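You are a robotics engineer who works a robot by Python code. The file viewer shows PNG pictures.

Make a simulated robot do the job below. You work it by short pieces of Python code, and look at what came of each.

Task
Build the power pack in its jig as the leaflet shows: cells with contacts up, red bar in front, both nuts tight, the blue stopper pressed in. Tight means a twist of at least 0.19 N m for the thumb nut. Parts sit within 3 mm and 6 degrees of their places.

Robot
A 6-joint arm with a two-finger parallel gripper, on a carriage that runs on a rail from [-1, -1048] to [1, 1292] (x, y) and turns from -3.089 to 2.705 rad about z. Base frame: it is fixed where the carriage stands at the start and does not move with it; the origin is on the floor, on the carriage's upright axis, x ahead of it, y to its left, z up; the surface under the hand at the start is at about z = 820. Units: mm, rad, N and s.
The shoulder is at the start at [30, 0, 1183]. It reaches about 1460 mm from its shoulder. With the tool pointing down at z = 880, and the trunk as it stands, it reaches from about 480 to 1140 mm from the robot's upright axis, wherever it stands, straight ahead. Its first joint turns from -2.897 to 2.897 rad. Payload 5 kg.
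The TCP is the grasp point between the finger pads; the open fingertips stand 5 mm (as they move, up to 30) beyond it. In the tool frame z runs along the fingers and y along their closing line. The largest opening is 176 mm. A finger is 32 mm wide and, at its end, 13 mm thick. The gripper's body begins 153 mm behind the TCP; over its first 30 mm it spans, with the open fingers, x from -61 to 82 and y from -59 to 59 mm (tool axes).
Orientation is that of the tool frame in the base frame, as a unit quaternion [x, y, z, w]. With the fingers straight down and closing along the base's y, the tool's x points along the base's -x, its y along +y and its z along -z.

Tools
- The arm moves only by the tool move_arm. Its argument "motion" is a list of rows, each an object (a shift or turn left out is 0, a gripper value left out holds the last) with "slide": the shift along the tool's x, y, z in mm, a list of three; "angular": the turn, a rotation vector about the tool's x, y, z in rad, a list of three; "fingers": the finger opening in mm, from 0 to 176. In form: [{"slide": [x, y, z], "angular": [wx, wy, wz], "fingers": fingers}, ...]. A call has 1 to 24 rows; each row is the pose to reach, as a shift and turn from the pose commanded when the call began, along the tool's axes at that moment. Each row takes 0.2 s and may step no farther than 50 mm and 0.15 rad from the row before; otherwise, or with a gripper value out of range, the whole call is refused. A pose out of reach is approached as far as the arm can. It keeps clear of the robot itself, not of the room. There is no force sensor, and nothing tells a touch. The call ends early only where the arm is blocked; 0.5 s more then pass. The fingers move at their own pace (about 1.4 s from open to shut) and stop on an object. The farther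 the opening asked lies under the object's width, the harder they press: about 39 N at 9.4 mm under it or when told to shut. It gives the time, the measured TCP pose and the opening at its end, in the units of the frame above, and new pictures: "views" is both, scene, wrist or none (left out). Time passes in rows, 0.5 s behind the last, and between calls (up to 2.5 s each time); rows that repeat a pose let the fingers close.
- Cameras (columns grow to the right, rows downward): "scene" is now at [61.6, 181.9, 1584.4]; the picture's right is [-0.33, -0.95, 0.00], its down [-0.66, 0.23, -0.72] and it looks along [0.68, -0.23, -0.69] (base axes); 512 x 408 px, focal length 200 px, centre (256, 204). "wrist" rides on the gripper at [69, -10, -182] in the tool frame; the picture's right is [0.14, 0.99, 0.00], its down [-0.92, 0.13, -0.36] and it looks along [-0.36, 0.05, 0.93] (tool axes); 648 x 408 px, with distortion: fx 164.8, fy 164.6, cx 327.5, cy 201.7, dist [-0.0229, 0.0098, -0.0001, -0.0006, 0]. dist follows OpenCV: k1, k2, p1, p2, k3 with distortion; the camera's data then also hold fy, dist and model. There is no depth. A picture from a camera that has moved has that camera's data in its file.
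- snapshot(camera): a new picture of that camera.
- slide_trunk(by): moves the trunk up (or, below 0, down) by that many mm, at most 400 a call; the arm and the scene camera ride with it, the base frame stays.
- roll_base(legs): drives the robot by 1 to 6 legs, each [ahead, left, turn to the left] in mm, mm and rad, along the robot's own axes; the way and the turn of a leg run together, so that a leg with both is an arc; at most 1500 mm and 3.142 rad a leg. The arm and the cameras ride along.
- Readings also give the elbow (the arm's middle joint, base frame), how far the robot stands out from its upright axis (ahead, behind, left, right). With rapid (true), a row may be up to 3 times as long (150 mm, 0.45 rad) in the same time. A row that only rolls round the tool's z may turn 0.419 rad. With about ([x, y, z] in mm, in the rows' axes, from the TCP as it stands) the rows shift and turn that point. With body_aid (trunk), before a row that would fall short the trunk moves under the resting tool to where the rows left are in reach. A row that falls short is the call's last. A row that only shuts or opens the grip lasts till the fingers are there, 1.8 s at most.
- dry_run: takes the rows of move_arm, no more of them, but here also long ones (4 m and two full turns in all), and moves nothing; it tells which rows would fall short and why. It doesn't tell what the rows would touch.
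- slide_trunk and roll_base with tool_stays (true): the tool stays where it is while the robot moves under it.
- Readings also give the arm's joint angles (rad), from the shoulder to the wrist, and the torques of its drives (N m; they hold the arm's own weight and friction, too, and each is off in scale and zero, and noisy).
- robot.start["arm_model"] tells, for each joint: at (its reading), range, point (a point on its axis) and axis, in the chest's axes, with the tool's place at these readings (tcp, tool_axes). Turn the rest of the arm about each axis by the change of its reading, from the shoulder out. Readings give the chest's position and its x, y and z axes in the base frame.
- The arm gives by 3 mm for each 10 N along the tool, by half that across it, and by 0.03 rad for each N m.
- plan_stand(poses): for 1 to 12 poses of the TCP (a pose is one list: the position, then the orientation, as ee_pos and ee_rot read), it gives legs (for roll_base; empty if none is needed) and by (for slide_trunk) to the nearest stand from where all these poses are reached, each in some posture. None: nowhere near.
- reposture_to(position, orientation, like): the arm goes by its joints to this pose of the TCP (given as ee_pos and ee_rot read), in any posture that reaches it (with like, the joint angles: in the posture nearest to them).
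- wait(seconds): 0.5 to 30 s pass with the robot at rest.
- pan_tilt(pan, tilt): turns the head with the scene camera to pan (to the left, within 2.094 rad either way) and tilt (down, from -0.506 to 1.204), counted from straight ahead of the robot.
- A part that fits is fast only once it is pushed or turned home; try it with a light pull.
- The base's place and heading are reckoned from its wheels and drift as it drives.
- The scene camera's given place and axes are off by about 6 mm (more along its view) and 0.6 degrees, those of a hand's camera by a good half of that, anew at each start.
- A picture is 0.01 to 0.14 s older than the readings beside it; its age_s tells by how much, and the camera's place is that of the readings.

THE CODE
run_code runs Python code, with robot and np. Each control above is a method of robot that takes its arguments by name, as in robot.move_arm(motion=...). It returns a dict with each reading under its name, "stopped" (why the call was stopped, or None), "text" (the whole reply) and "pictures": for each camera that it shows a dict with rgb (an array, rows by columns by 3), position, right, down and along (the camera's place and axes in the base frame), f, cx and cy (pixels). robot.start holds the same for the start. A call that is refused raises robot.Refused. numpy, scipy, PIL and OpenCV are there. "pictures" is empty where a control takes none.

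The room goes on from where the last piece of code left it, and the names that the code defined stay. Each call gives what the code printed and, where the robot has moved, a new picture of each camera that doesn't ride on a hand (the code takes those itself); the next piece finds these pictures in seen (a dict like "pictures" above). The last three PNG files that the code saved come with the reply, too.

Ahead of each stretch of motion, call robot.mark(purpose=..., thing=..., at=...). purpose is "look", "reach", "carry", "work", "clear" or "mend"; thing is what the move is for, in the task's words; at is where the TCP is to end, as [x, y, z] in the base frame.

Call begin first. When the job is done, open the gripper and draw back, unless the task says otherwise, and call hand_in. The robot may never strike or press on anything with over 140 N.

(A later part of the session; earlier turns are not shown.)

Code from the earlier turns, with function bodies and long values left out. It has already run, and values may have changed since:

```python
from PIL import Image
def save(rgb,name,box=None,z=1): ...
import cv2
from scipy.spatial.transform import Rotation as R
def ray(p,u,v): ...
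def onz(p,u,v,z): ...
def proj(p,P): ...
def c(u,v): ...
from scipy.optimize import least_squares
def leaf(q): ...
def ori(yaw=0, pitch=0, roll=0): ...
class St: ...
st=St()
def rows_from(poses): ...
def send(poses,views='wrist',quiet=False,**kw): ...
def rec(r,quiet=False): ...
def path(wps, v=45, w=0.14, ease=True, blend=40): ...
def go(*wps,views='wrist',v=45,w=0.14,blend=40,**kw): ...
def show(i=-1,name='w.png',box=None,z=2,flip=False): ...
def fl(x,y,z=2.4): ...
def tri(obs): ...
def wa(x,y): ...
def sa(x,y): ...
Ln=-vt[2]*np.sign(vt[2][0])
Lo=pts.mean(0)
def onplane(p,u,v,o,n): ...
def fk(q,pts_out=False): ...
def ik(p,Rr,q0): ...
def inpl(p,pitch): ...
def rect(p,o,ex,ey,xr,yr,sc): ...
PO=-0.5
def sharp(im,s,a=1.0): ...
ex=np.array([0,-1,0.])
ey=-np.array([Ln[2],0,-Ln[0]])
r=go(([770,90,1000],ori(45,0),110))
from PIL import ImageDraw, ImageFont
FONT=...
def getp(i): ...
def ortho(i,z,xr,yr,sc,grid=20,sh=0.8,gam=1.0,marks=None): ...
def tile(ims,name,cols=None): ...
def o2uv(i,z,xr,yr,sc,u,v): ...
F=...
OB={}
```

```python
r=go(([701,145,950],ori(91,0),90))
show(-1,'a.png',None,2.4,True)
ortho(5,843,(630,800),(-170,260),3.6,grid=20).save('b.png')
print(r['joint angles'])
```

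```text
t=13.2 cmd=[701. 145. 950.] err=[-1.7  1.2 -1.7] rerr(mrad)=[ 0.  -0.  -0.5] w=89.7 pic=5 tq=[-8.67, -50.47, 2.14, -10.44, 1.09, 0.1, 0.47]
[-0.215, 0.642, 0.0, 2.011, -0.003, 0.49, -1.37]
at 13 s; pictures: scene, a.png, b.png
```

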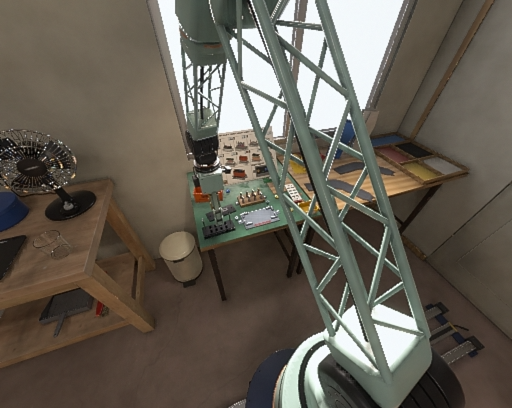

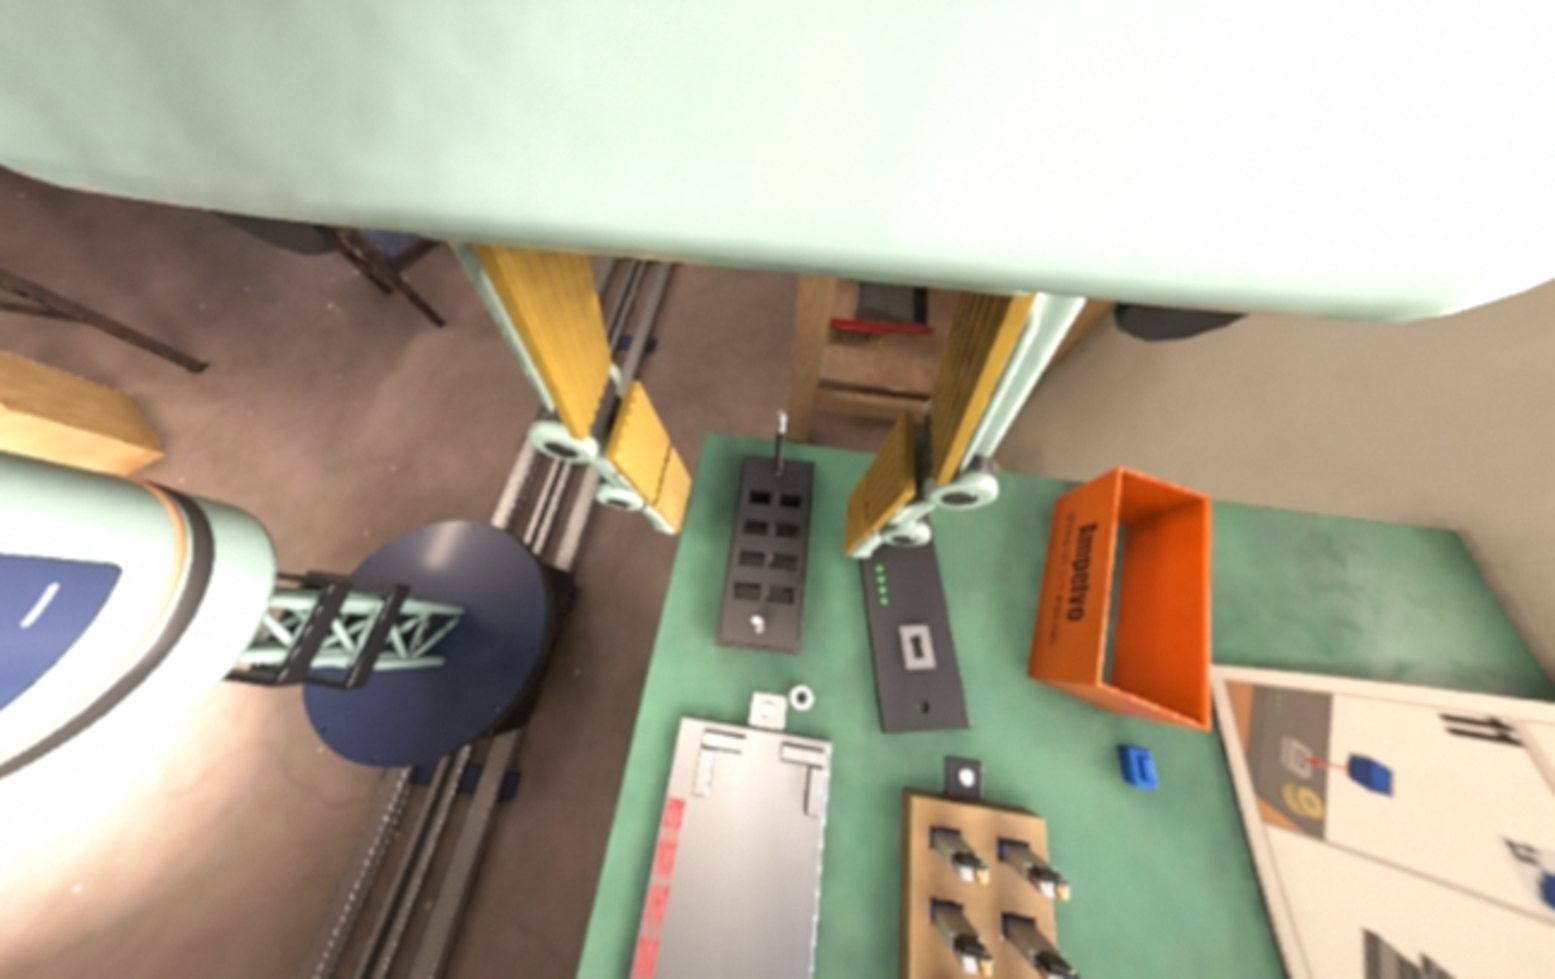

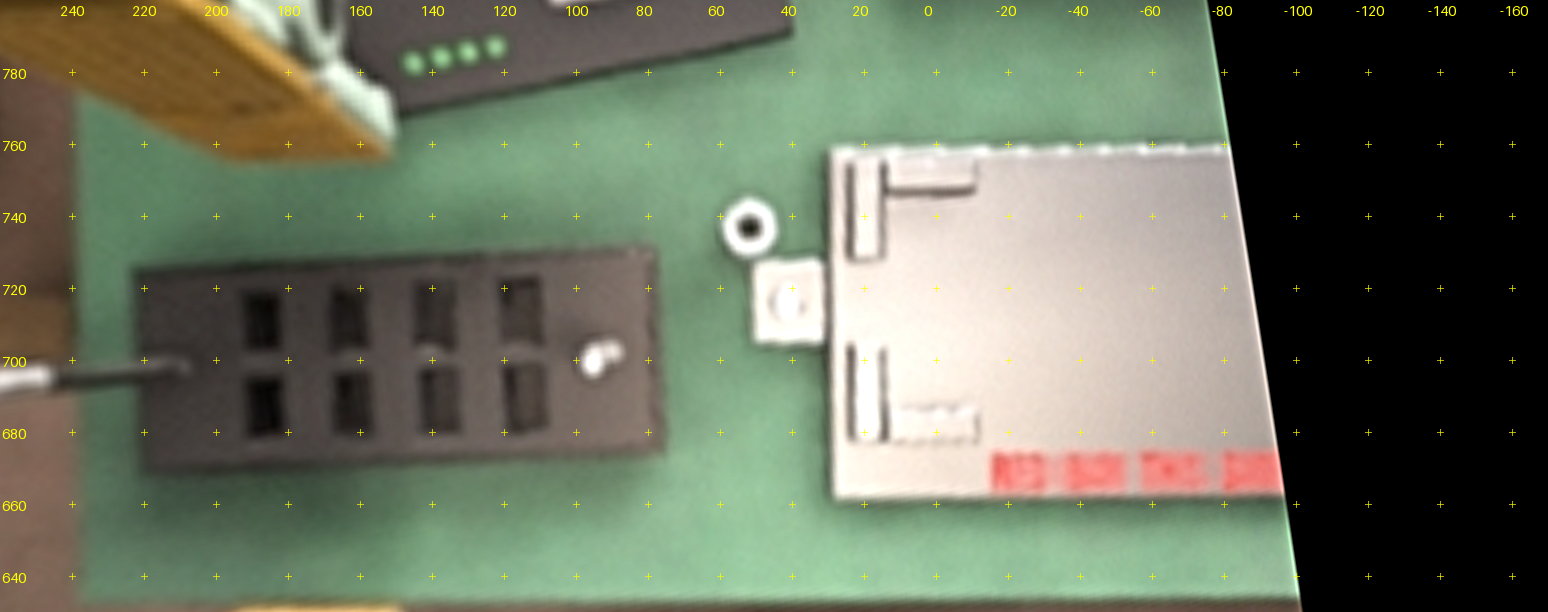

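```python
from scipy.sparse import lil_matrix
def raw_cam(p):
    if 'raw' not in p: p['raw']=(np.array(p['position']),R.from_matrix(np.array([p['right'],p['down'],p['along']]).T))
    return p['raw']
def nominal():
    t=np.mean([p['mR'].inv().apply(raw_cam(p)[0]-p['mp']) for p in st.pics],0)
    Rn=R.concatenate([p['mR'].inv()*raw_cam(p)[1] for p in st.pics]).mean(); return t,Rn
st.tn,st.Rn=nominal(); st.tc,st.Rc=st.tn.copy(),st.Rn
def prior(p):
    c_,Rc=raw_cam(p); R2=Rc*st.Rn.inv(); Rm=R.concatenate([R2,p['mR']]).mean()
    return (p['mp']+c_-Rm.apply(st.tn))/2,Rm
def setpose(p,t,Rt):
    raw_cam(p); p['tp']=np.array(t); p['tR']=Rt; M=(Rt*st.Rc).as_matrix()
    p['position']=t+Rt.apply(st.tc); p['right'],p['down'],p['along']=M[:,0],M[:,1],M[:,2]
for p in st.pics: setpose(p,*prior(p))
HZ=(np.array([1.,0,0]),np.array([0,1.,0]))
def patch(p,X,half,sc=2,ax=HZ):
    a=np.arange(-half*sc,half*sc+1)/sc; A,B=np.meshgrid(a,a)
    P=np.array(X)+A.reshape(-1,1)*ax[0]+B.reshape(-1,1)*ax[1]
    if ((P-p['position'])@p['along']).min()<20: return None
    uv=(proj(p,P)+PO).reshape(*A.shape,2).astype(np.float32)
    if uv[...,0].min()<1 or uv[...,0].max()>646 or uv[...,1].min()<1 or uv[...,1].max()>290: return None
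    return cv2.remap(p['rgb'].astype(np.float32),uv[...,0],uv[...,1],cv2.INTER_CUBIC)
def hp(a,s=6): return a-cv2.GaussianBlur(a,(0,0),s)
def match(pr,X,p,half=8,search=4,ax=HZ,sc=2,X2=None):
    X2=X if X2 is None else X2
    a=patch(pr,X,half+search,sc,ax); b=patch(p,X2,half+search,sc,ax)
    if a is None or b is None: return None
    k=search*sc; a=hp(a,5*sc)[k:-k,k:-k]; b=hp(b,5*sc)
    m=cv2.matchTemplate(b,a,cv2.TM_CCOEFF_NORMED); j,i=np.unravel_index(m.argmax(),m.shape)
    if i in(0,m.shape[1]-1) or j in(0,m.shape[0]-1): return None
    g=np.array([m[j,i+1]-m[j,i-1],m[j+1,i]-m[j-1,i]])/2
    hxy=(m[j+1,i+1]-m[j+1,i-1]-m[j-1,i+1]+m[j-1,i-1])/4
    H=np.array([[m[j,i+1]+m[j,i-1]-2*m[j,i],hxy],[hxy,m[j+1,i]+m[j-1,i]-2*m[j,i]]])
    if np.linalg.eigvalsh(H).max()>-0.002: return None
    d=(np.array([i,j])-np.linalg.solve(H,g)-k)/sc
    return proj(p,X2+d[0]*ax[0]+d[1]*ax[1])[0],m[j,i],d
MAP={}
def addf(n,X,ref,half=8,ax=HZ): MAP[n]=dict(X=np.array(X,float),ref=ref,half=half,ax=ax,uv=proj(st.pics[ref],X)[0],obs={})
for n,ref,h in [('lidL',4,6),('lidR',4,6),('port',5,14),('led',5,14),('sp1',5,5),('sp2',0,5),('nut1',0,7),('pcbL',4,6),('pcbR',4,6),('sock',4,7),('whF',0,6),('bkL',0,6),('wood',3,7),('rackFL',3,6),('rackFR',3,6),('bolt',4,6),('jigBL',5,5),('jigBR',0,5),('jigFL',5,6),('txt',5,9)]:
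    addf(n,tri([(st.pics[i],uv) for i,uv in OB[n].items()])[0],ref,h)
addf('txt2',[666,-47,828.5],5,9); addf('txt3',[666,-72,828.5],5,9); addf('txt4',[666,-95,828.5],4,9); addf('boltL',[852,21,824.7],5,6)
addf('earL',[716,40,825],5,11); addf('earR',[716,-163,825],0,11); addf('rackBL',[891,9.5,838.5],3,5); addf('pcbchip',[978,-255,836],4,7); addf('pcbdots',[981,-213,836],4,9)
addf('wh1',[857,-309,838],0,12); addf('wh2',[833,-307,838],0,12); addf('wh3',[809,-305,838],0,12); addf('slots',[701,150,843],5,16)
Lax=(ex,ey)
for k,X in enumerate([[1109.6,103.4,975.8],[1110,-56.6,973],[1110,-221,973],[1102.7,-280,976],[1067.7,41.5,896.8],[1053.7,-227,860],[1093,-91.7,944],[1060,-70,875],[1060,-180,880],[1095,-10,945],[1095,75,945],[1095,-175,945],[1055,60,860],[1072,100,900],[1055,-260,860]]):
    X=np.array(X); X=X-Ln*((X-Lo)@Ln); addf('leaf%d'%k,X,1,14,Lax)
def rematch(idx,thr=0.8,names=None):
    for n,m in MAP.items():
        if names and n not in names: continue
        pr=st.pics[m['ref']]; nrm=np.cross(*m['ax'])
        Xr=onplane(pr,*m['uv'],m['X'],nrm)
        for i in idx:
            if i==m['ref']: m['obs'][i]=m['uv']; continue
            if i>m.get('until',1e9): continue
            o=match(pr,Xr,st.pics[i],m['half'],4,m['ax'],X2=m['X'])
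            if o and o[1]>thr: m['obs'][i]=o[0]
            else: m['obs'].pop(i,None)
def pcam(p,c_,Rc,X):
    P=Rc.inv().apply(X-c_); x,y=P[:,0]/P[:,2],P[:,1]/P[:,2]
    k1,k2,p1,p2,k3=p['dist']; r2=x*x+y*y; a=1+k1*r2+k2*r2**2
    return np.stack([p['cx']+p['f']*(x*a+2*p1*x*y+p2*(r2+2*x*x)),p['cy']+p['fy']*(y*a+p1*(r2+2*y*y)+2*p2*x*y)],-1)
def BA(idx,spx=0.2,verbose=True):
    names=[n for n,m in MAP.items() if len([i for i in m['obs'] if i in idx])>=2]
    pri=[prior(st.pics[i]) for i in idx]; N=len(idx)
    ob=[([k for k,n in enumerate(names) if i in MAP[n]['obs']],np.array([MAP[n]['obs'][i] for n in names if i in MAP[n]['obs']])) for i in idx]
    X0=np.array([MAP[n]['X'] for n in names])
    def un(x): return st.tn+x[:3],R.from_rotvec(x[3:6]/1000)*st.Rn,x[6:6+6*N].reshape(N,6),X0+x[6+6*N:].reshape(-1,3)
    def res(x):
        tc,Rc,D,X=un(x); out=[x[:3]/2.5,x[3:6]/5,(D[:,:3]/0.45).ravel(),(D[:,3:]/1.3).ravel(),x[6+6*N:]/30]
        for j,i in enumerate(idx):
            if not ob[j][0]: continue
            t=pri[j][0]+D[j,:3]; Rt=R.from_rotvec(D[j,3:]/1000)*pri[j][1]
            e=(pcam(st.pics[i],t+Rt.apply(tc),Rt*Rc,X[ob[j][0]])-ob[j][1])/spx
            out.append((e/(1+(e**2).sum(1,keepdims=True)/4)**.25).ravel())
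        return np.concatenate(out)
    s_=least_squares(res,np.zeros(6+6*N+3*len(names)),method='lm' ); tc,Rc,D,X=un(s_.x); st.tc,st.Rc=tc,Rc
    for j,i in enumerate(idx): setpose(st.pics[i],pri[j][0]+D[j,:3],R.from_rotvec(D[j,3:]/1000)*pri[j][1])
    for n,x in zip(names,X): MAP[n]['X']=x
    if verbose:
        C=np.linalg.inv(s_.jac.T@s_.jac); print('ext',s_.x[:6],'+-',np.sqrt(np.diag(C))[:6],'tc',tc)
        for j,i in enumerate(idx):
            p=st.pics[i]; e=[proj(p,MAP[n]['X'])[0]-MAP[n]['obs'][i] for n in names if i in MAP[n]['obs']]
            print(i,len(e),'rms %.2f'%np.sqrt(np.mean(np.square(e))) if e else '','D',D[j],'vs cmd',p['tp']-p['p'],(p['tR']*p['R'].inv()).as_rotvec()*1000)
for it in range(3):
    rematch(range(6)); BA(list(range(6)),verbose=it==2)
for n,m in MAP.items(): print(n,m['X'],{i:np.round(proj(st.pics[i],m['X'])[0]-uv,1).tolist() for i,uv in m['obs'].items()})
```

```text
ext [-0.2 -1.  -1.   4.   1.   6.6] +- [0.5 0.6 0.6 1.2 1.7 1.3] tc [  67.6  -10.  -183.5]
0 30 rms 0.08 D [-0.2 -0.2 -0.7 -0.5  1.1 -0.6] vs cmd [-0.3 -1.3  0.3] [-3.6  3.7 -2.8]
1 15 rms 0.07 D [-0.5  0.5  0.2  0.3  0.5  0.8] vs cmd [ 0.7  0.2 -0.3] [-0.4 11.1 -1.7]
2 8 rms 0.04 D [ 0.3  0.1  0.1  0.3 -0.3 -0.1] vs cmd [-1.4 -0.6  1.3] [ 0.2  2.  -0.3]
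3 33 rms 0.08 D [ 0.2 -0.5 -0.  -0.8 -0.3  0.7] vs cmd [-1.1 -0.3  1.5] [-3.7 -2.6  0.8]
4 33 rms 0.08 D [ 0.2  0.4  0.3  0.6 -1.3 -0.2] vs cmd [-0.5 -0.5 -0. ] [-1.1 -2.7  1.1]
5 14 rms 0.07 D [ 0.  -0.2  0.1 -0.5  0.7 -0.6] vs cmd [-0.9  1.5 -1. ] [-1.5  0.2 -1.3]
lidL [801.  175.  829.2] {0: [0.0, 0.0], 3: [-0.1, -0.1], 4: [-0.0, 0.3]}
lidR [822.8  55.9 828.7] {4: [0.3, -0.6]}
port [816.2  95.3 835.8] {0: [-0.0, 0.1], 3: [-0.0, -0.0], 4: [0.1, -0.0], 5: [0.1, -0.0]}
led [790.8 136.4 829.9] {0: [-0.0, 0.0], 3: [0.1, -0.0], 4: [0.0, -0.0], 5: [-0.0, -0.0]}
sp1 [739.3  51.2 837.4] {0: [0.1, -0.3], 3: [0.1, 0.1], 4: [-0.1, -0.0], 5: [-0.1, -0.1]}
sp2 [ 796.3 -142.4  838.1] {0: [0.1, -0.1], 3: [0.1, 0.1], 4: [-0.0, -0.1]}
nut1 [ 821.2 -208.6  833.3] {0: [0.0, -0.1], 3: [-0.1, 0.1], 4: [0.0, 0.0]}
pcbL [ 981.5 -196.4  837.4] {0: [-0.0, -0.0], 3: [-0.0, -0.1], 4: [-0.0, 0.1]}
pcbR [ 969.2 -316.   838. ] {0: [0.0, -0.1], 3: [-0.1, 0.0], 4: [0.0, 0.1]}
sock [ 977.  -235.2  848.4] {0: [0.0, -0.1], 3: [0.2, -0.0], 4: [-0.1, -0.0]}
whF [ 881.2 -311.5  841. ] {0: [-0.0, 0.1], 3: [0.0, -0.0]}
bkL [ 806.8 -251.8  821.9] {0: [1.3, 0.9]}
wood [ 856.3 -202.8  824.5] {0: [0.0, -0.0], 3: [-0.0, 0.0], 4: [-0.0, 0.0]}
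rackFL [810.5   6.8 840.6] {0: [-0.1, -0.0], 3: [0.0, -0.4], 4: [0.1, 0.1], 5: [-0.3, -0.0]}
rackFR [ 810.5 -134.   840. ] {0: [0.0, 0.1], 3: [0.0, 0.1], 4: [0.1, -0.1]}
bolt [ 854.1 -146.3  825.3] {0: [0.0, 0.0], 3: [0.0, 0.1], 4: [0.0, -0.1]}
jigBL [762.6  26.6 829.2] {3: [0.1, 0.0], 4: [-0.2, -0.0], 5: [0.1, 0.0]}
jigBR [ 762.1 -153.6  827.6] {0: [-0.1, 0.3], 3: [-0.1, -0.0], 4: [0.3, -0.1]}
jigFL [660.4  26.7 829.6] {4: [0.0, -0.0], 5: [-0.0, -0.0]}
txt [667.3 -27.8 829. ] {4: [-0.0, 0.0], 5: [0.0, 0.0]}
txt2 [667.2 -46.6 830.6] {4: [-0.1, 0.1], 5: [0.1, 0.0]}
txt3 [666.6 -72.8 828.1] {4: [-0.1, 0.1], 5: [0.1, 0.0]}
txt4 [666.  -95.  828.5] {4: [0.9, 0.4]}
boltL [854.1  19.4 825.5] {3: [0.0, 0.0], 4: [0.0, -0.1], 5: [-0.0, 0.0]}
earL [717.9  39.5 825. ] {4: [0.0, -0.0], 5: [-0.0, 0.0]}
earR [ 716. -163.  825.] {0: [0.9, 0.6]}
rackBL [889.7   6.3 842.5] {3: [-0.1, -0.1], 4: [0.0, 0.1], 5: [-0.0, 0.0]}
pcbchip [ 977.8 -258.   839.1] {3: [0.3, -0.1], 4: [-0.1, -0.1]}
pcbdots [ 981.1 -215.7  839. ] {3: [-0.1, 0.0], 4: [0.0, 0.1]}
wh1 [ 854.4 -310.8  840.9] {0: [0.0, -0.0], 3: [-0.0, 0.0]}
wh2 [ 830.8 -308.9  840.4] {0: [0.0, -0.0], 3: [-0.0, 0.0]}
wh3 [ 807.1 -306.9  839.7] {0: [0.0, -0.0], 3: [-0.0, 0.0]}
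slots [703.5 150.3 841.9] {4: [0.0, -0.0], 5: [-0.0, 0.0]}
leaf0 [1111.3  106.   975.3] {1: [0.1, -0.1], 2: [-0.0, 0.1], 3: [-0.0, -0.0]}
leaf1 [1108.7  -57.8  973.1] {0: [0.0, -0.1], 1: [0.0, -0.0], 2: [-0.0, 0.1], 3: [-0.0, -0.0], 4: [-0.0, 0.0]}
leaf2 [1107.  -223.9  973.1] {0: [0.0, -0.1], 1: [-0.1, -0.0], 2: [0.0, 0.0]}
leaf3 [1106.2 -282.6  973.4] {0: [0.1, -0.1], 1: [-0.1, 0.0], 2: [0.0, 0.0]}
leaf4 [1067.5   37.6  901. ] {1: [0.0, 0.0], 3: [-0.1, -0.0], 4: [-0.0, 0.1], 0: [0.0, -0.1]}
leaf5 [1046.7 -220.7  871.8] {1: [0.1, 0.0], 4: [0.0, -0.1], 0: [-0.0, 0.0]}
leaf6 [1090.9  -93.4  945.4] {1: [-0.1, -0.0], 2: [0.0, 0.0], 3: [0.1, 0.0], 4: [0.0, -0.0], 0: [0.1, 0.0]}
leaf7 [1056.1  -71.5  882.5] {1: [0.1, -0.1], 3: [-0.0, 0.1], 4: [-0.0, 0.0], 0: [-0.1, 0.1]}
leaf8 [1056.7 -177.4  887.4] {1: [-0.0, -0.0], 4: [0.0, 0.0], 0: [-0.0, 0.1]}
leaf9 [1093.3  -11.4  946.2] {0: [-0.0, 0.0], 1: [-0.0, -0.0], 2: [-0.0, -0.0], 3: [0.0, 0.0], 4: [-0.0, 0.1]}
leaf10 [1094.1   74.4  946.1] {1: [0.1, 0.0], 2: [-0.0, -0.0], 3: [-0.0, 0.0], 0: [-0.1, 0.0]}
leaf11 [1092.1 -176.1  946.3] {1: [0.0, 0.1], 2: [0.0, -0.1], 3: [-0.0, 0.0], 0: [-0.1, 0.1]}
leaf12 [1049.4   53.2  870.7] {1: [0.1, 0.1], 3: [-0.1, 0.1], 5: [0.1, -0.0]}
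leaf13 [1070.4   95.8  904.1] {1: [-0.0, -0.0], 3: [0.0, 0.0]}
leaf14 [1046.9 -252.2  872.2] {1: [-0.1, 0.1], 4: [0.0, 0.0], 0: [0.1, -0.0]}
at 13 s; pictures: none, as the robot has not moved
```

```python
def toolcam(i):
    p=dict(getp(i)); M=st.Rc.as_matrix(); p['position']=st.tc; p['right'],p['down'],p['along']=M[:,0],M[:,1],M[:,2]; return p
def plane_view(p,o,ex,ey,xr,yr,sc,grid=10,sh=0.8,gam=1,marks=None):
    ex=np.array(ex,float); ey=np.array(ey,float); o=np.array(o,float)
    im=rect(p,o,ex,ey,xr,yr,sc)
    if sh: im=sharp(im,1.3*sc,sh)
    if gam!=1: im=(255*(im/255.)**gam).astype(np.uint8)
    im=Image.fromarray(im); d=ImageDraw.Draw(im,'RGBA')
    xs=np.arange(np.ceil(xr[0]/grid)*grid,xr[1],grid); ys=np.arange(np.ceil(yr[0]/grid)*grid,yr[1],grid)
    for x in xs:
        d.text(((x-xr[0])*sc-8,2),str(int(x)),fill=(0,255,255,255),font=FONT)
        for y in ys:
            u,v=(x-xr[0])*sc,(y-yr[0])*sc; d.line([u-3,v,u+3,v],fill=(0,255,255,170)); d.line([u,v-3,u,v+3],fill=(0,255,255,170))
    for y in ys: d.text((2,(y-yr[0])*sc-7),str(int(y)),fill=(0,255,255,255),font=FONT)
    n=np.cross(ex,ey); c_=np.array(p['position'])
    for m in marks or []:
        m=np.atleast_2d(m); q=c_+(m-c_)*(((o-c_)@n)/((m-c_)@n))[:,None]-o
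        uv=[((a@ex-xr[0])*sc,(a@ey-yr[0])*sc) for a in q]
        if len(uv)==1: u,v=uv[0]; d.ellipse([u-2,v-2,u+2,v+2],fill=(255,0,255,255))
        else: d.line(uv,fill=(255,0,255,200))
    return im
def side(i,x=16,yr=(-80,80),zr=(-100,60),sc=5,**k): return plane_view(toolcam(i),[x,0,0],[0,1,0],[0,0,1],yr,zr,sc,**k)
tile([side(4),side(5)],'a.png')
side(3,yr=(-130,130),zr=(-120,40),sc=5).save('b.png')
tile([ortho(5,842.5,(660,740),(65,235),8,grid=10,gam=.7),ortho(4,842.5,(660,740),(65,235),8,grid=10,gam=.7)],'c.png',1)
```

```text
at 13 s; pictures: a.png, b.png, c.png
```

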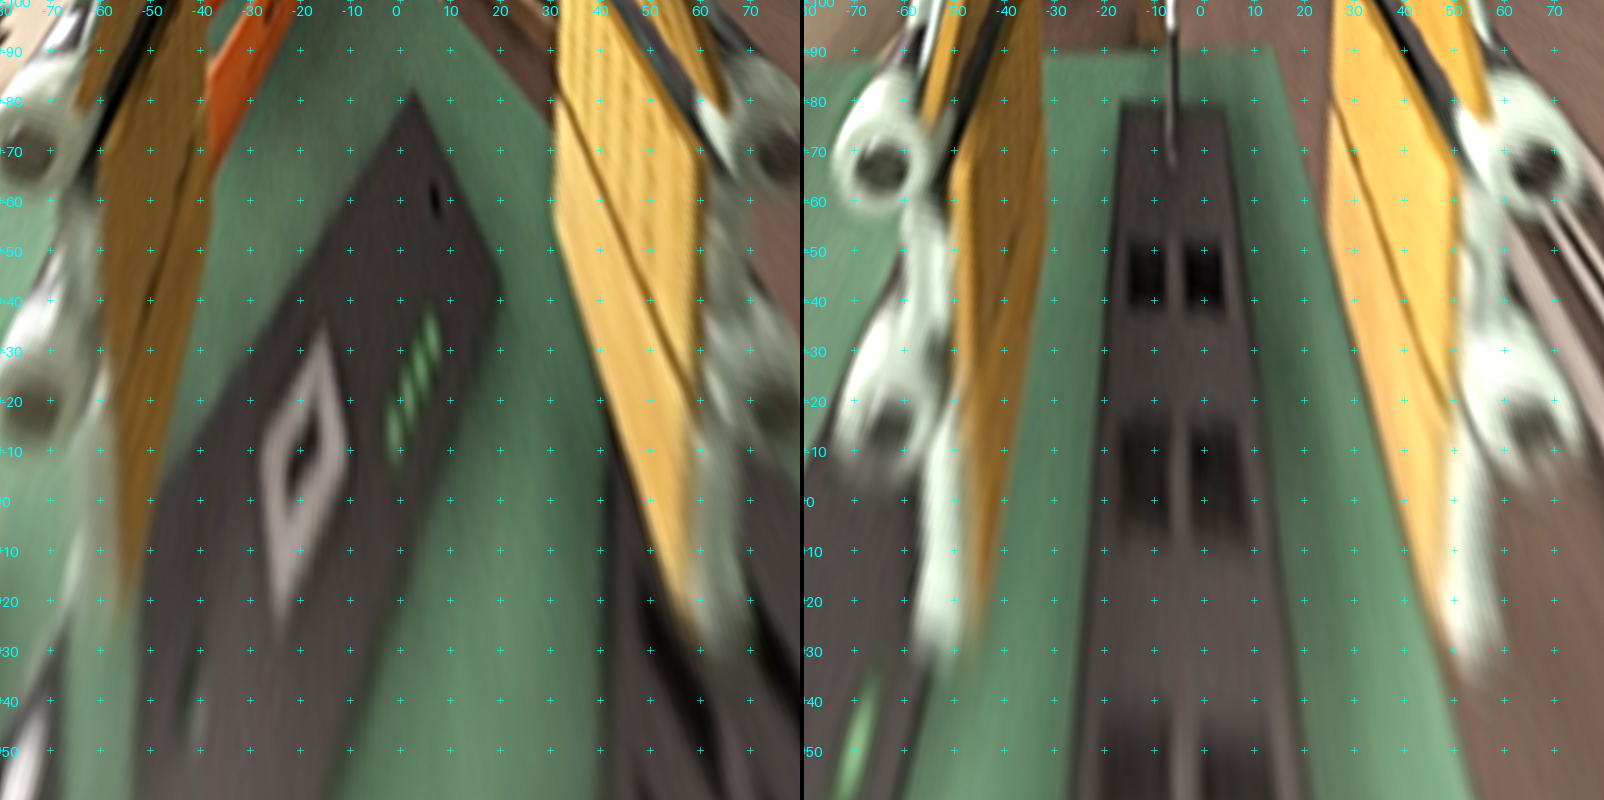

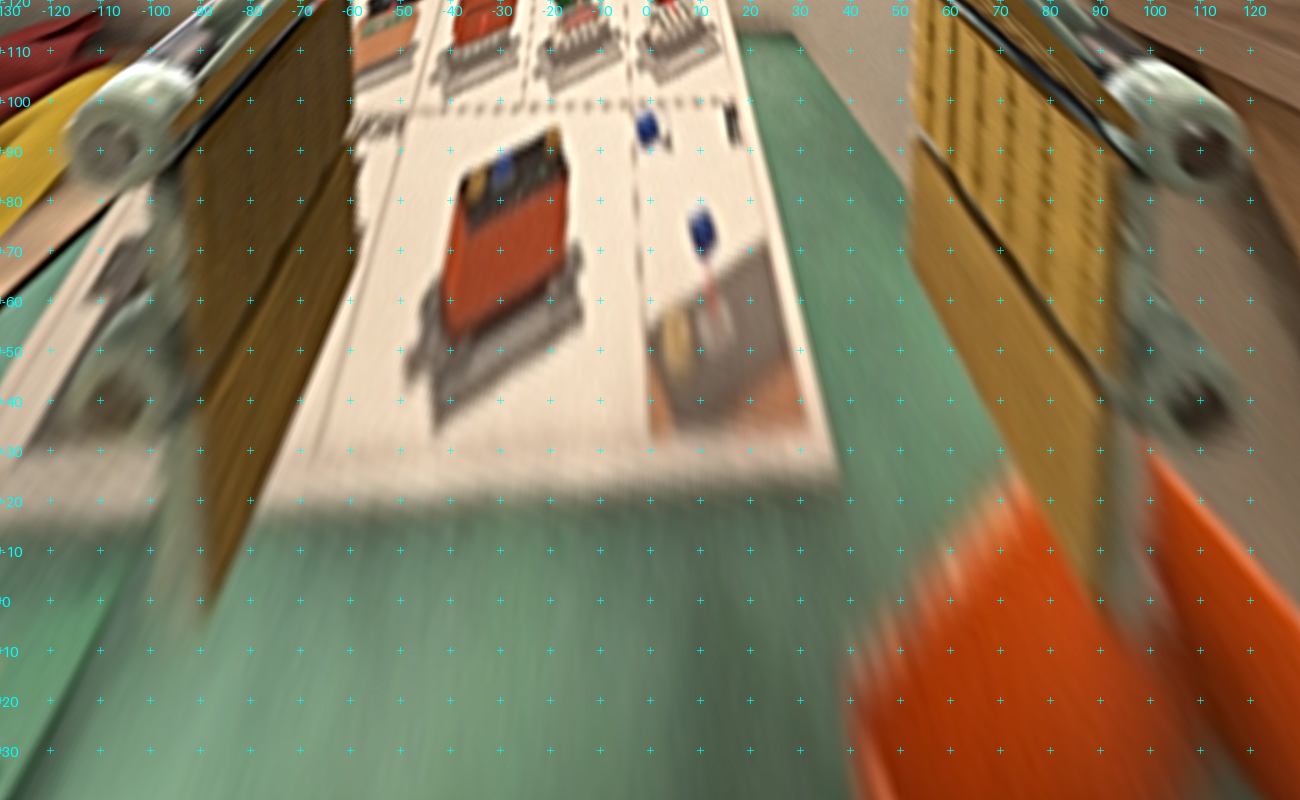

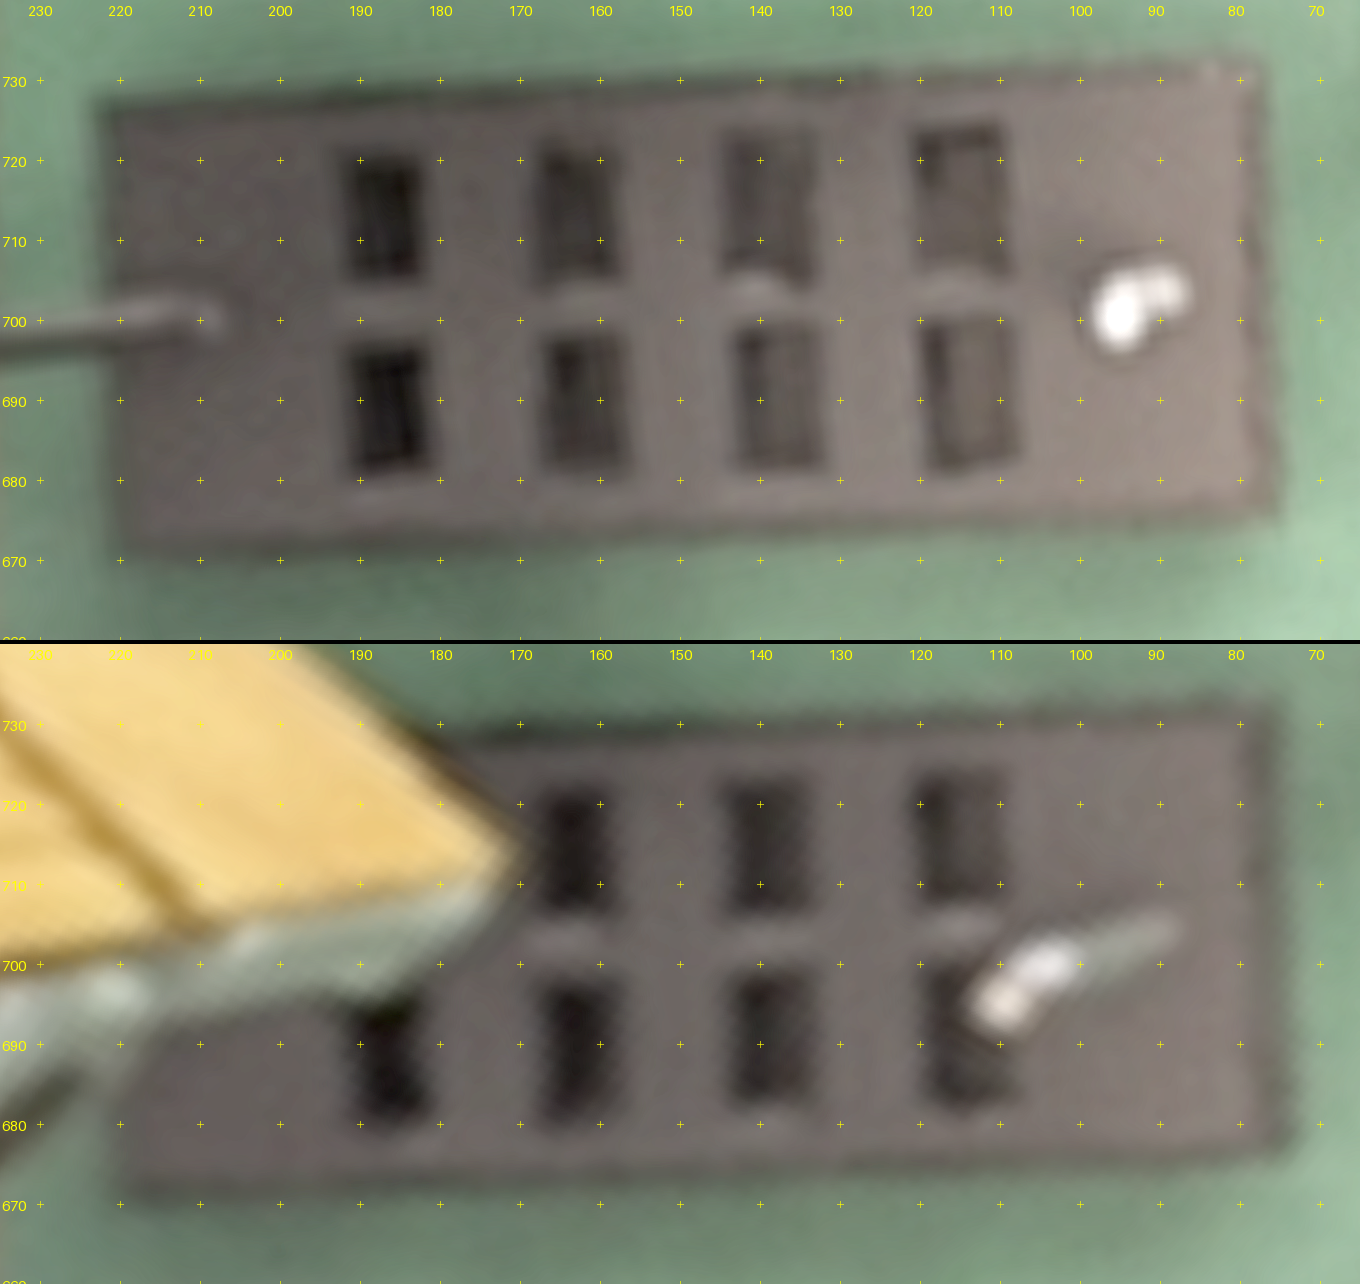

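```python
tile([ortho(i,835,(655,770),(-180,60),6,grid=10,gam=1.6 if i else 1.2) for i in (0,4)],'a.png',1)
tile([ortho(5,835,(655,770),(-90,60),6,grid=10,gam=2.5),ortho(3,835,(700,770),(-180,60),6,grid=10,gam=2.5)],'b.png',1)
tile([plane_view(st.pics[0],[0,77,0],[1,0,0],[0,0,-1],(660,750),(-870,-810),8,gam=.5),ortho(3,838,(690,750),(60,240),8,grid=10,gam=.6)],'c.png',1)
```

```text
at 13 s; pictures: a.png, b.png, c.png
```

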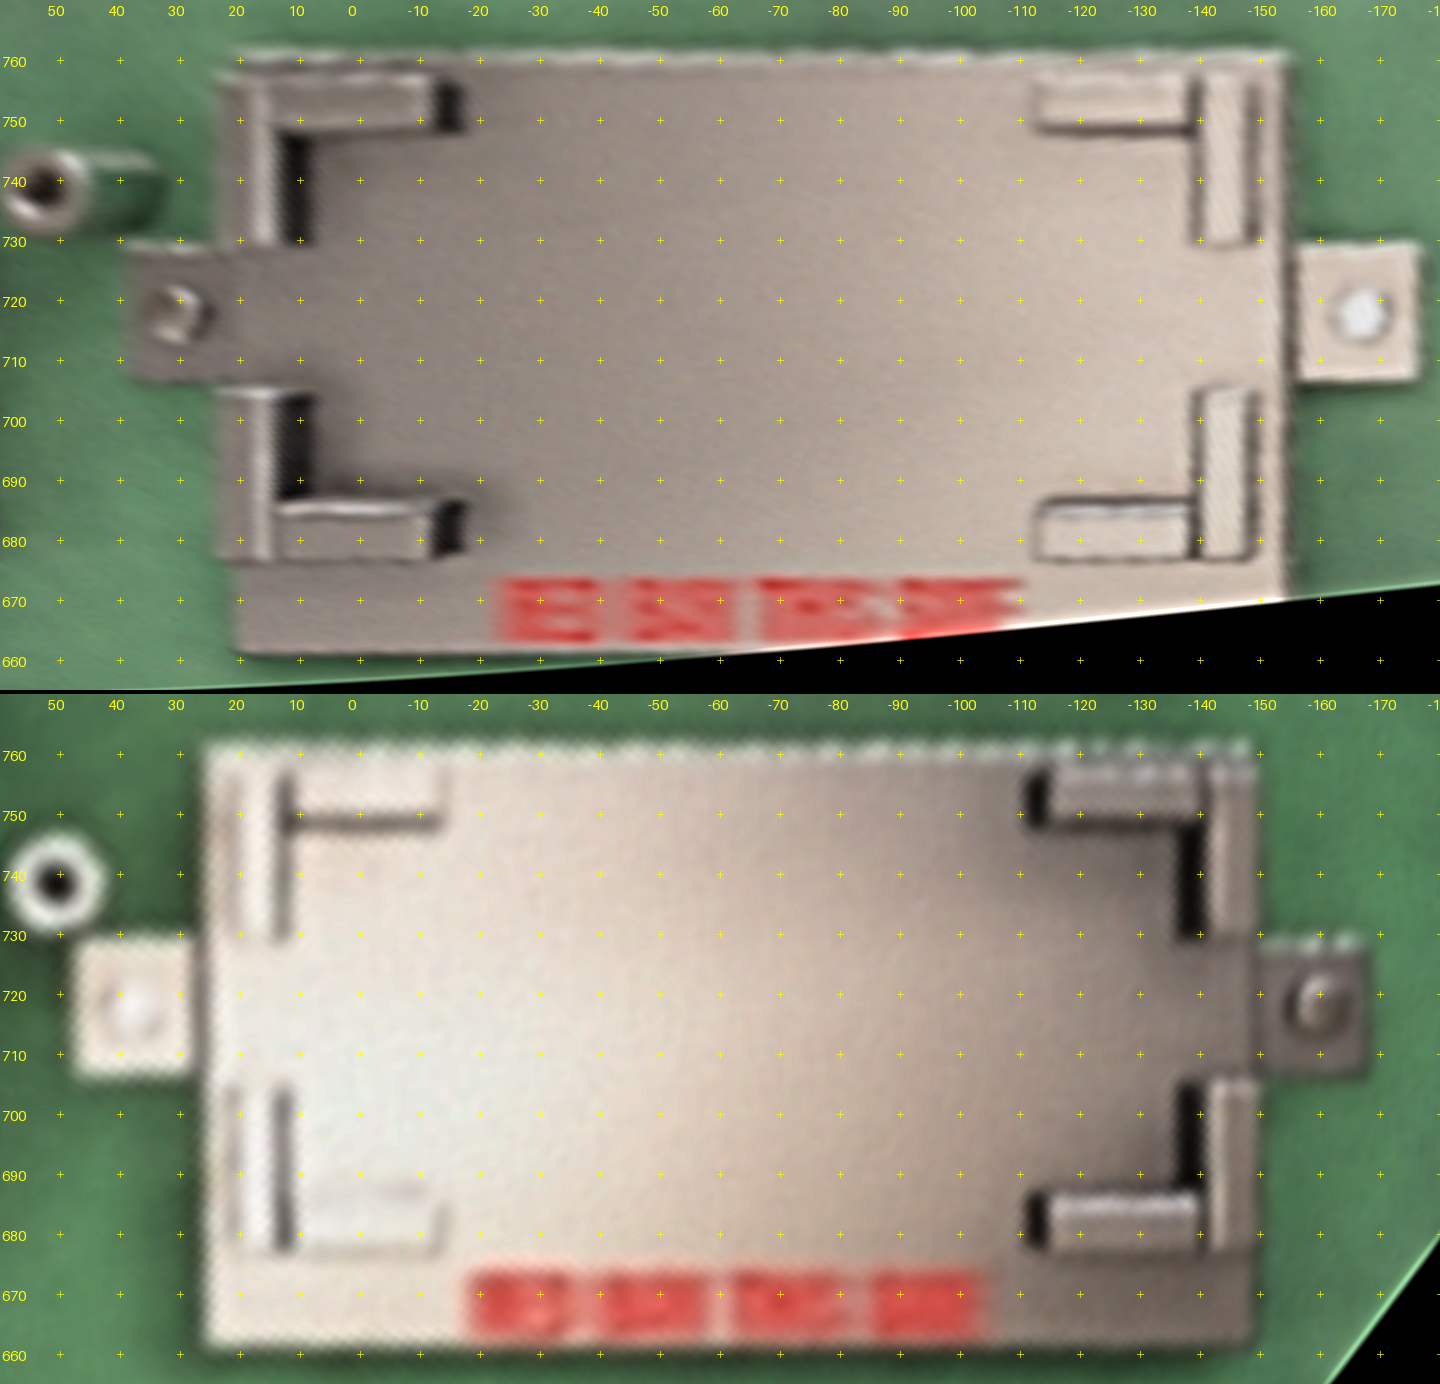

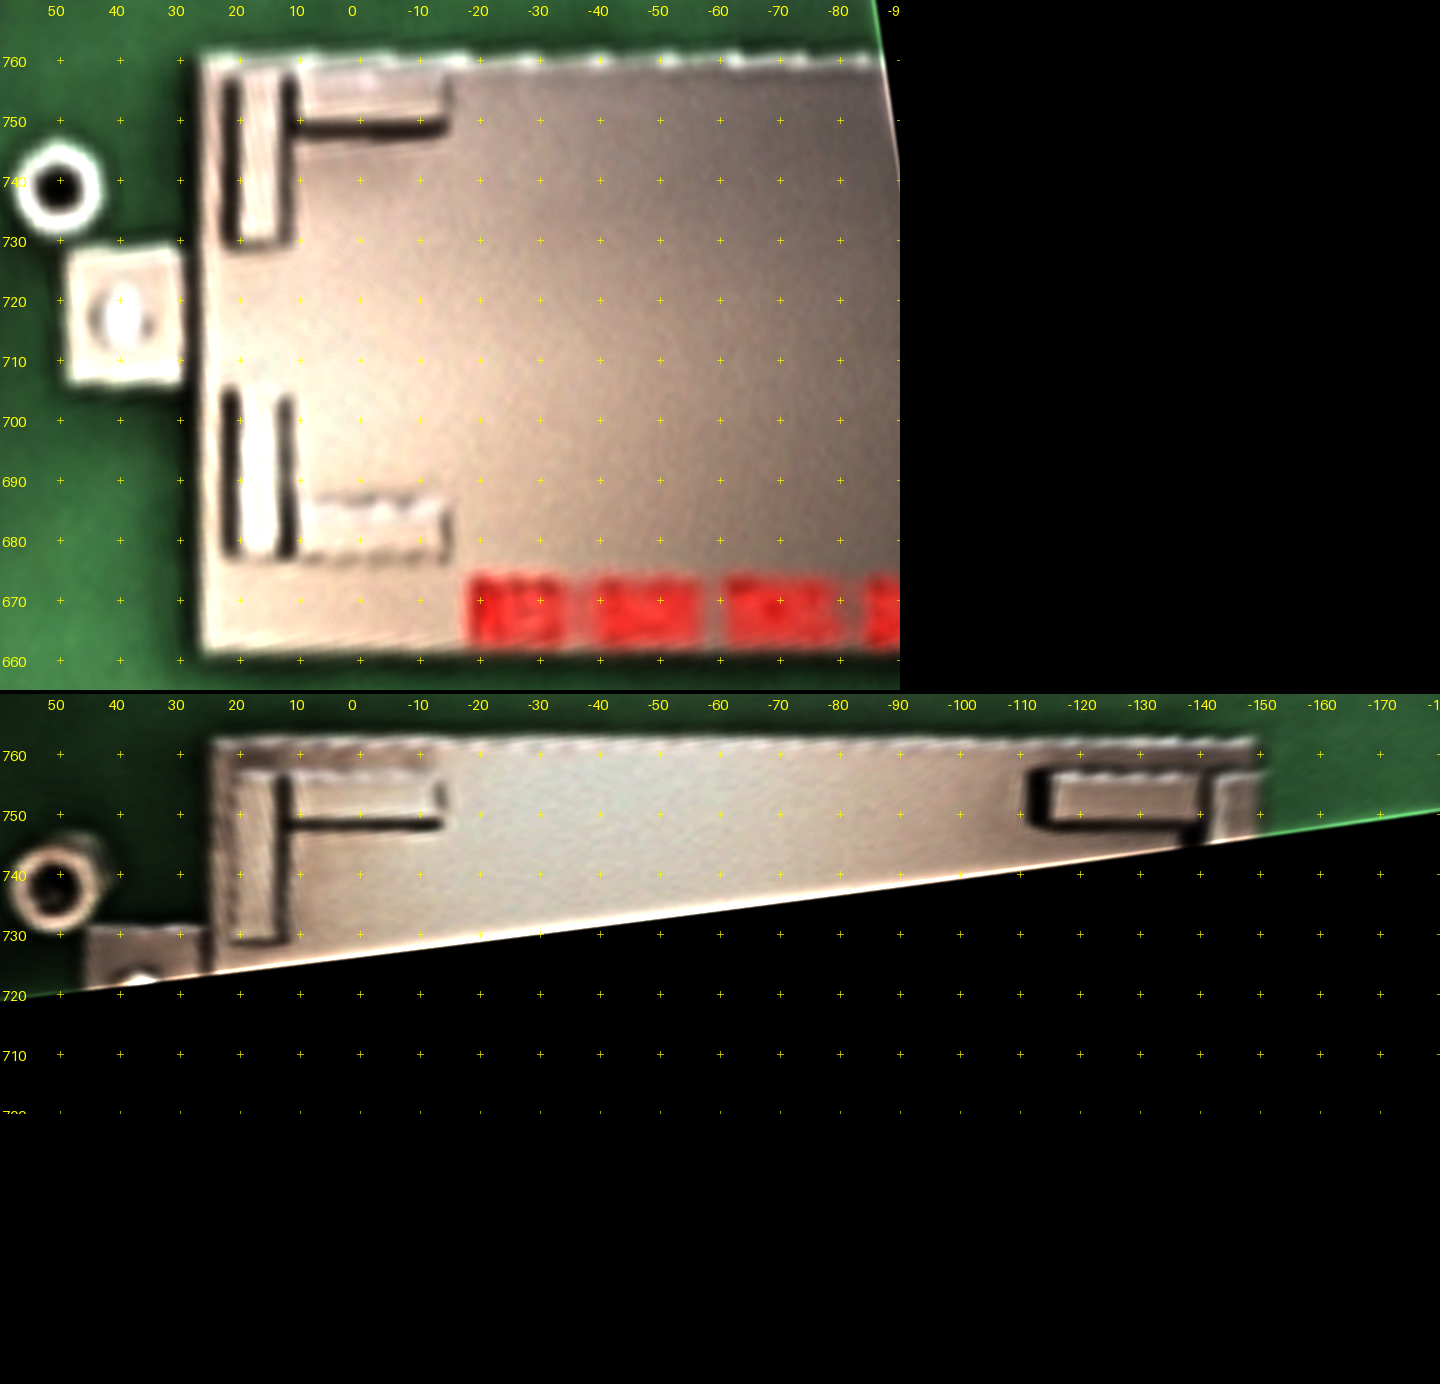

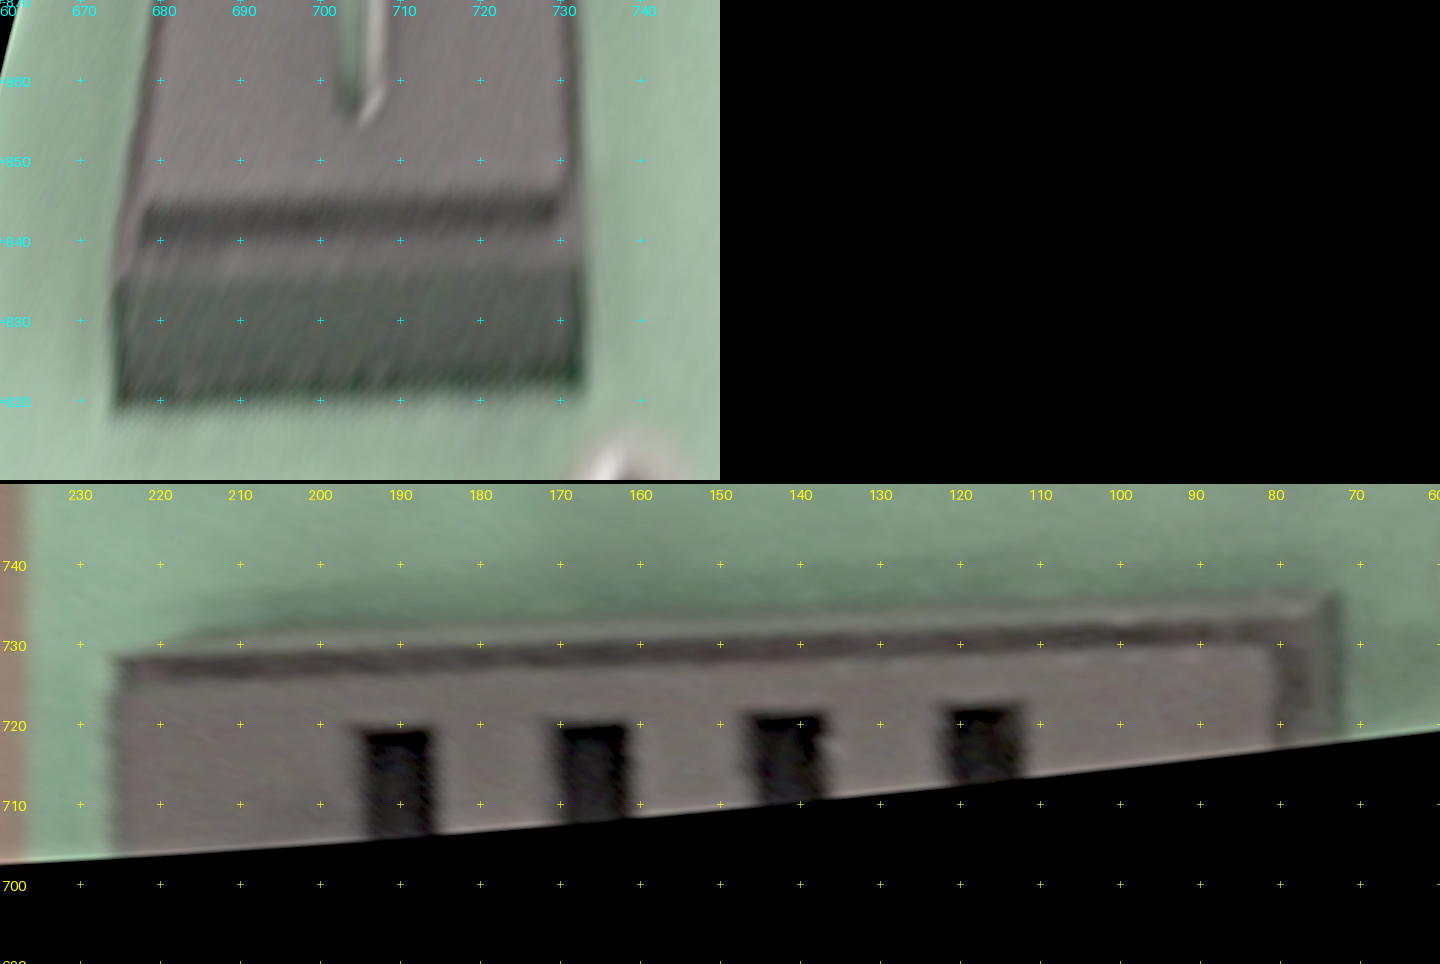

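```python
def tip(w): return 30-(110-np.sqrt(110**2-(w/2-17)**2))
def loc(i=-1,names=None,thr=0.8,verbose=True,it=2):
    i=i%len(st.pics); p=st.pics[i]; t0,R0=prior(p); setpose(p,t0,R0); n_=0; rms=0
    for _ in range(it):
        rematch([i],thr,names)
        ns=[n for n,m in MAP.items() if i in m['obs']]; n_=len(ns)
        if not ns: break
        X=np.array([MAP[n]['X'] for n in ns]); uv=np.array([MAP[n]['obs'][i] for n in ns])
        def res(x):
            t=t0+x[:3]; Rt=R.from_rotvec(x[3:]/1000)*R0
            e=(pcam(p,t+Rt.apply(st.tc),Rt*st.Rc,X)-uv)/0.15
            return np.concatenate([x[:3]/0.45,x[3:]/1.3,(e/(1+(e**2).sum(1,keepdims=True)/4)**.35).ravel()])
        x=least_squares(res,np.zeros(6)).x; setpose(p,t0+x[:3],R.from_rotvec(x[3:]/1000)*R0)
        rms=np.median(np.linalg.norm(proj(p,X)-uv,axis=1))
    if verbose: print(f"pic {i}: n={n_} med={rms:.2f} tcp={p['tp']} vs cmd {p['tp']-p['p']} rot {(p['tR']*p['R'].inv()).as_rotvec()*1000} vs read {p['tp']-t0} w={p['w']}")
    return p
def grip(g,views='wrist',n=1,**k): return send([(st.p,st.R,g)]*n,views,**k)
MAP['slots']['until']=6
robot.mark(purpose='reach',thing='base',at=[702.5,150.6,855])
r=go(([702.3,150.3,900],ori(91.9),78),([702.3,150.3,855],None,78))
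loc()
tile([ortho(-1,842.5,(650,760),(65,235),8,grid=10,gam=.7)],'a.png')
show(-1,'b.png',(220,60,430,290),4,True)
```

```text
t=14.5 cmd=[702.3 150.3 855. ] err=[ 1.5 -1.8 -0.1] rerr(mrad)=[-2.9  2.8 -3.5] w=77.6 pic=6 tq=[-9.42, -52.85, 1.46, -8.11, 1.12, 0.19, 0.62]
pic 6: n=8 med=0.18 tcp=[702.1 149.5 854.6] vs cmd [-0.2 -0.8 -0.4] rot [-0.7  4.5 -4.3] vs read [-1.3  0.4 -0.5] w=77.6
at 14 s; pictures: scene, a.png, b.png
```

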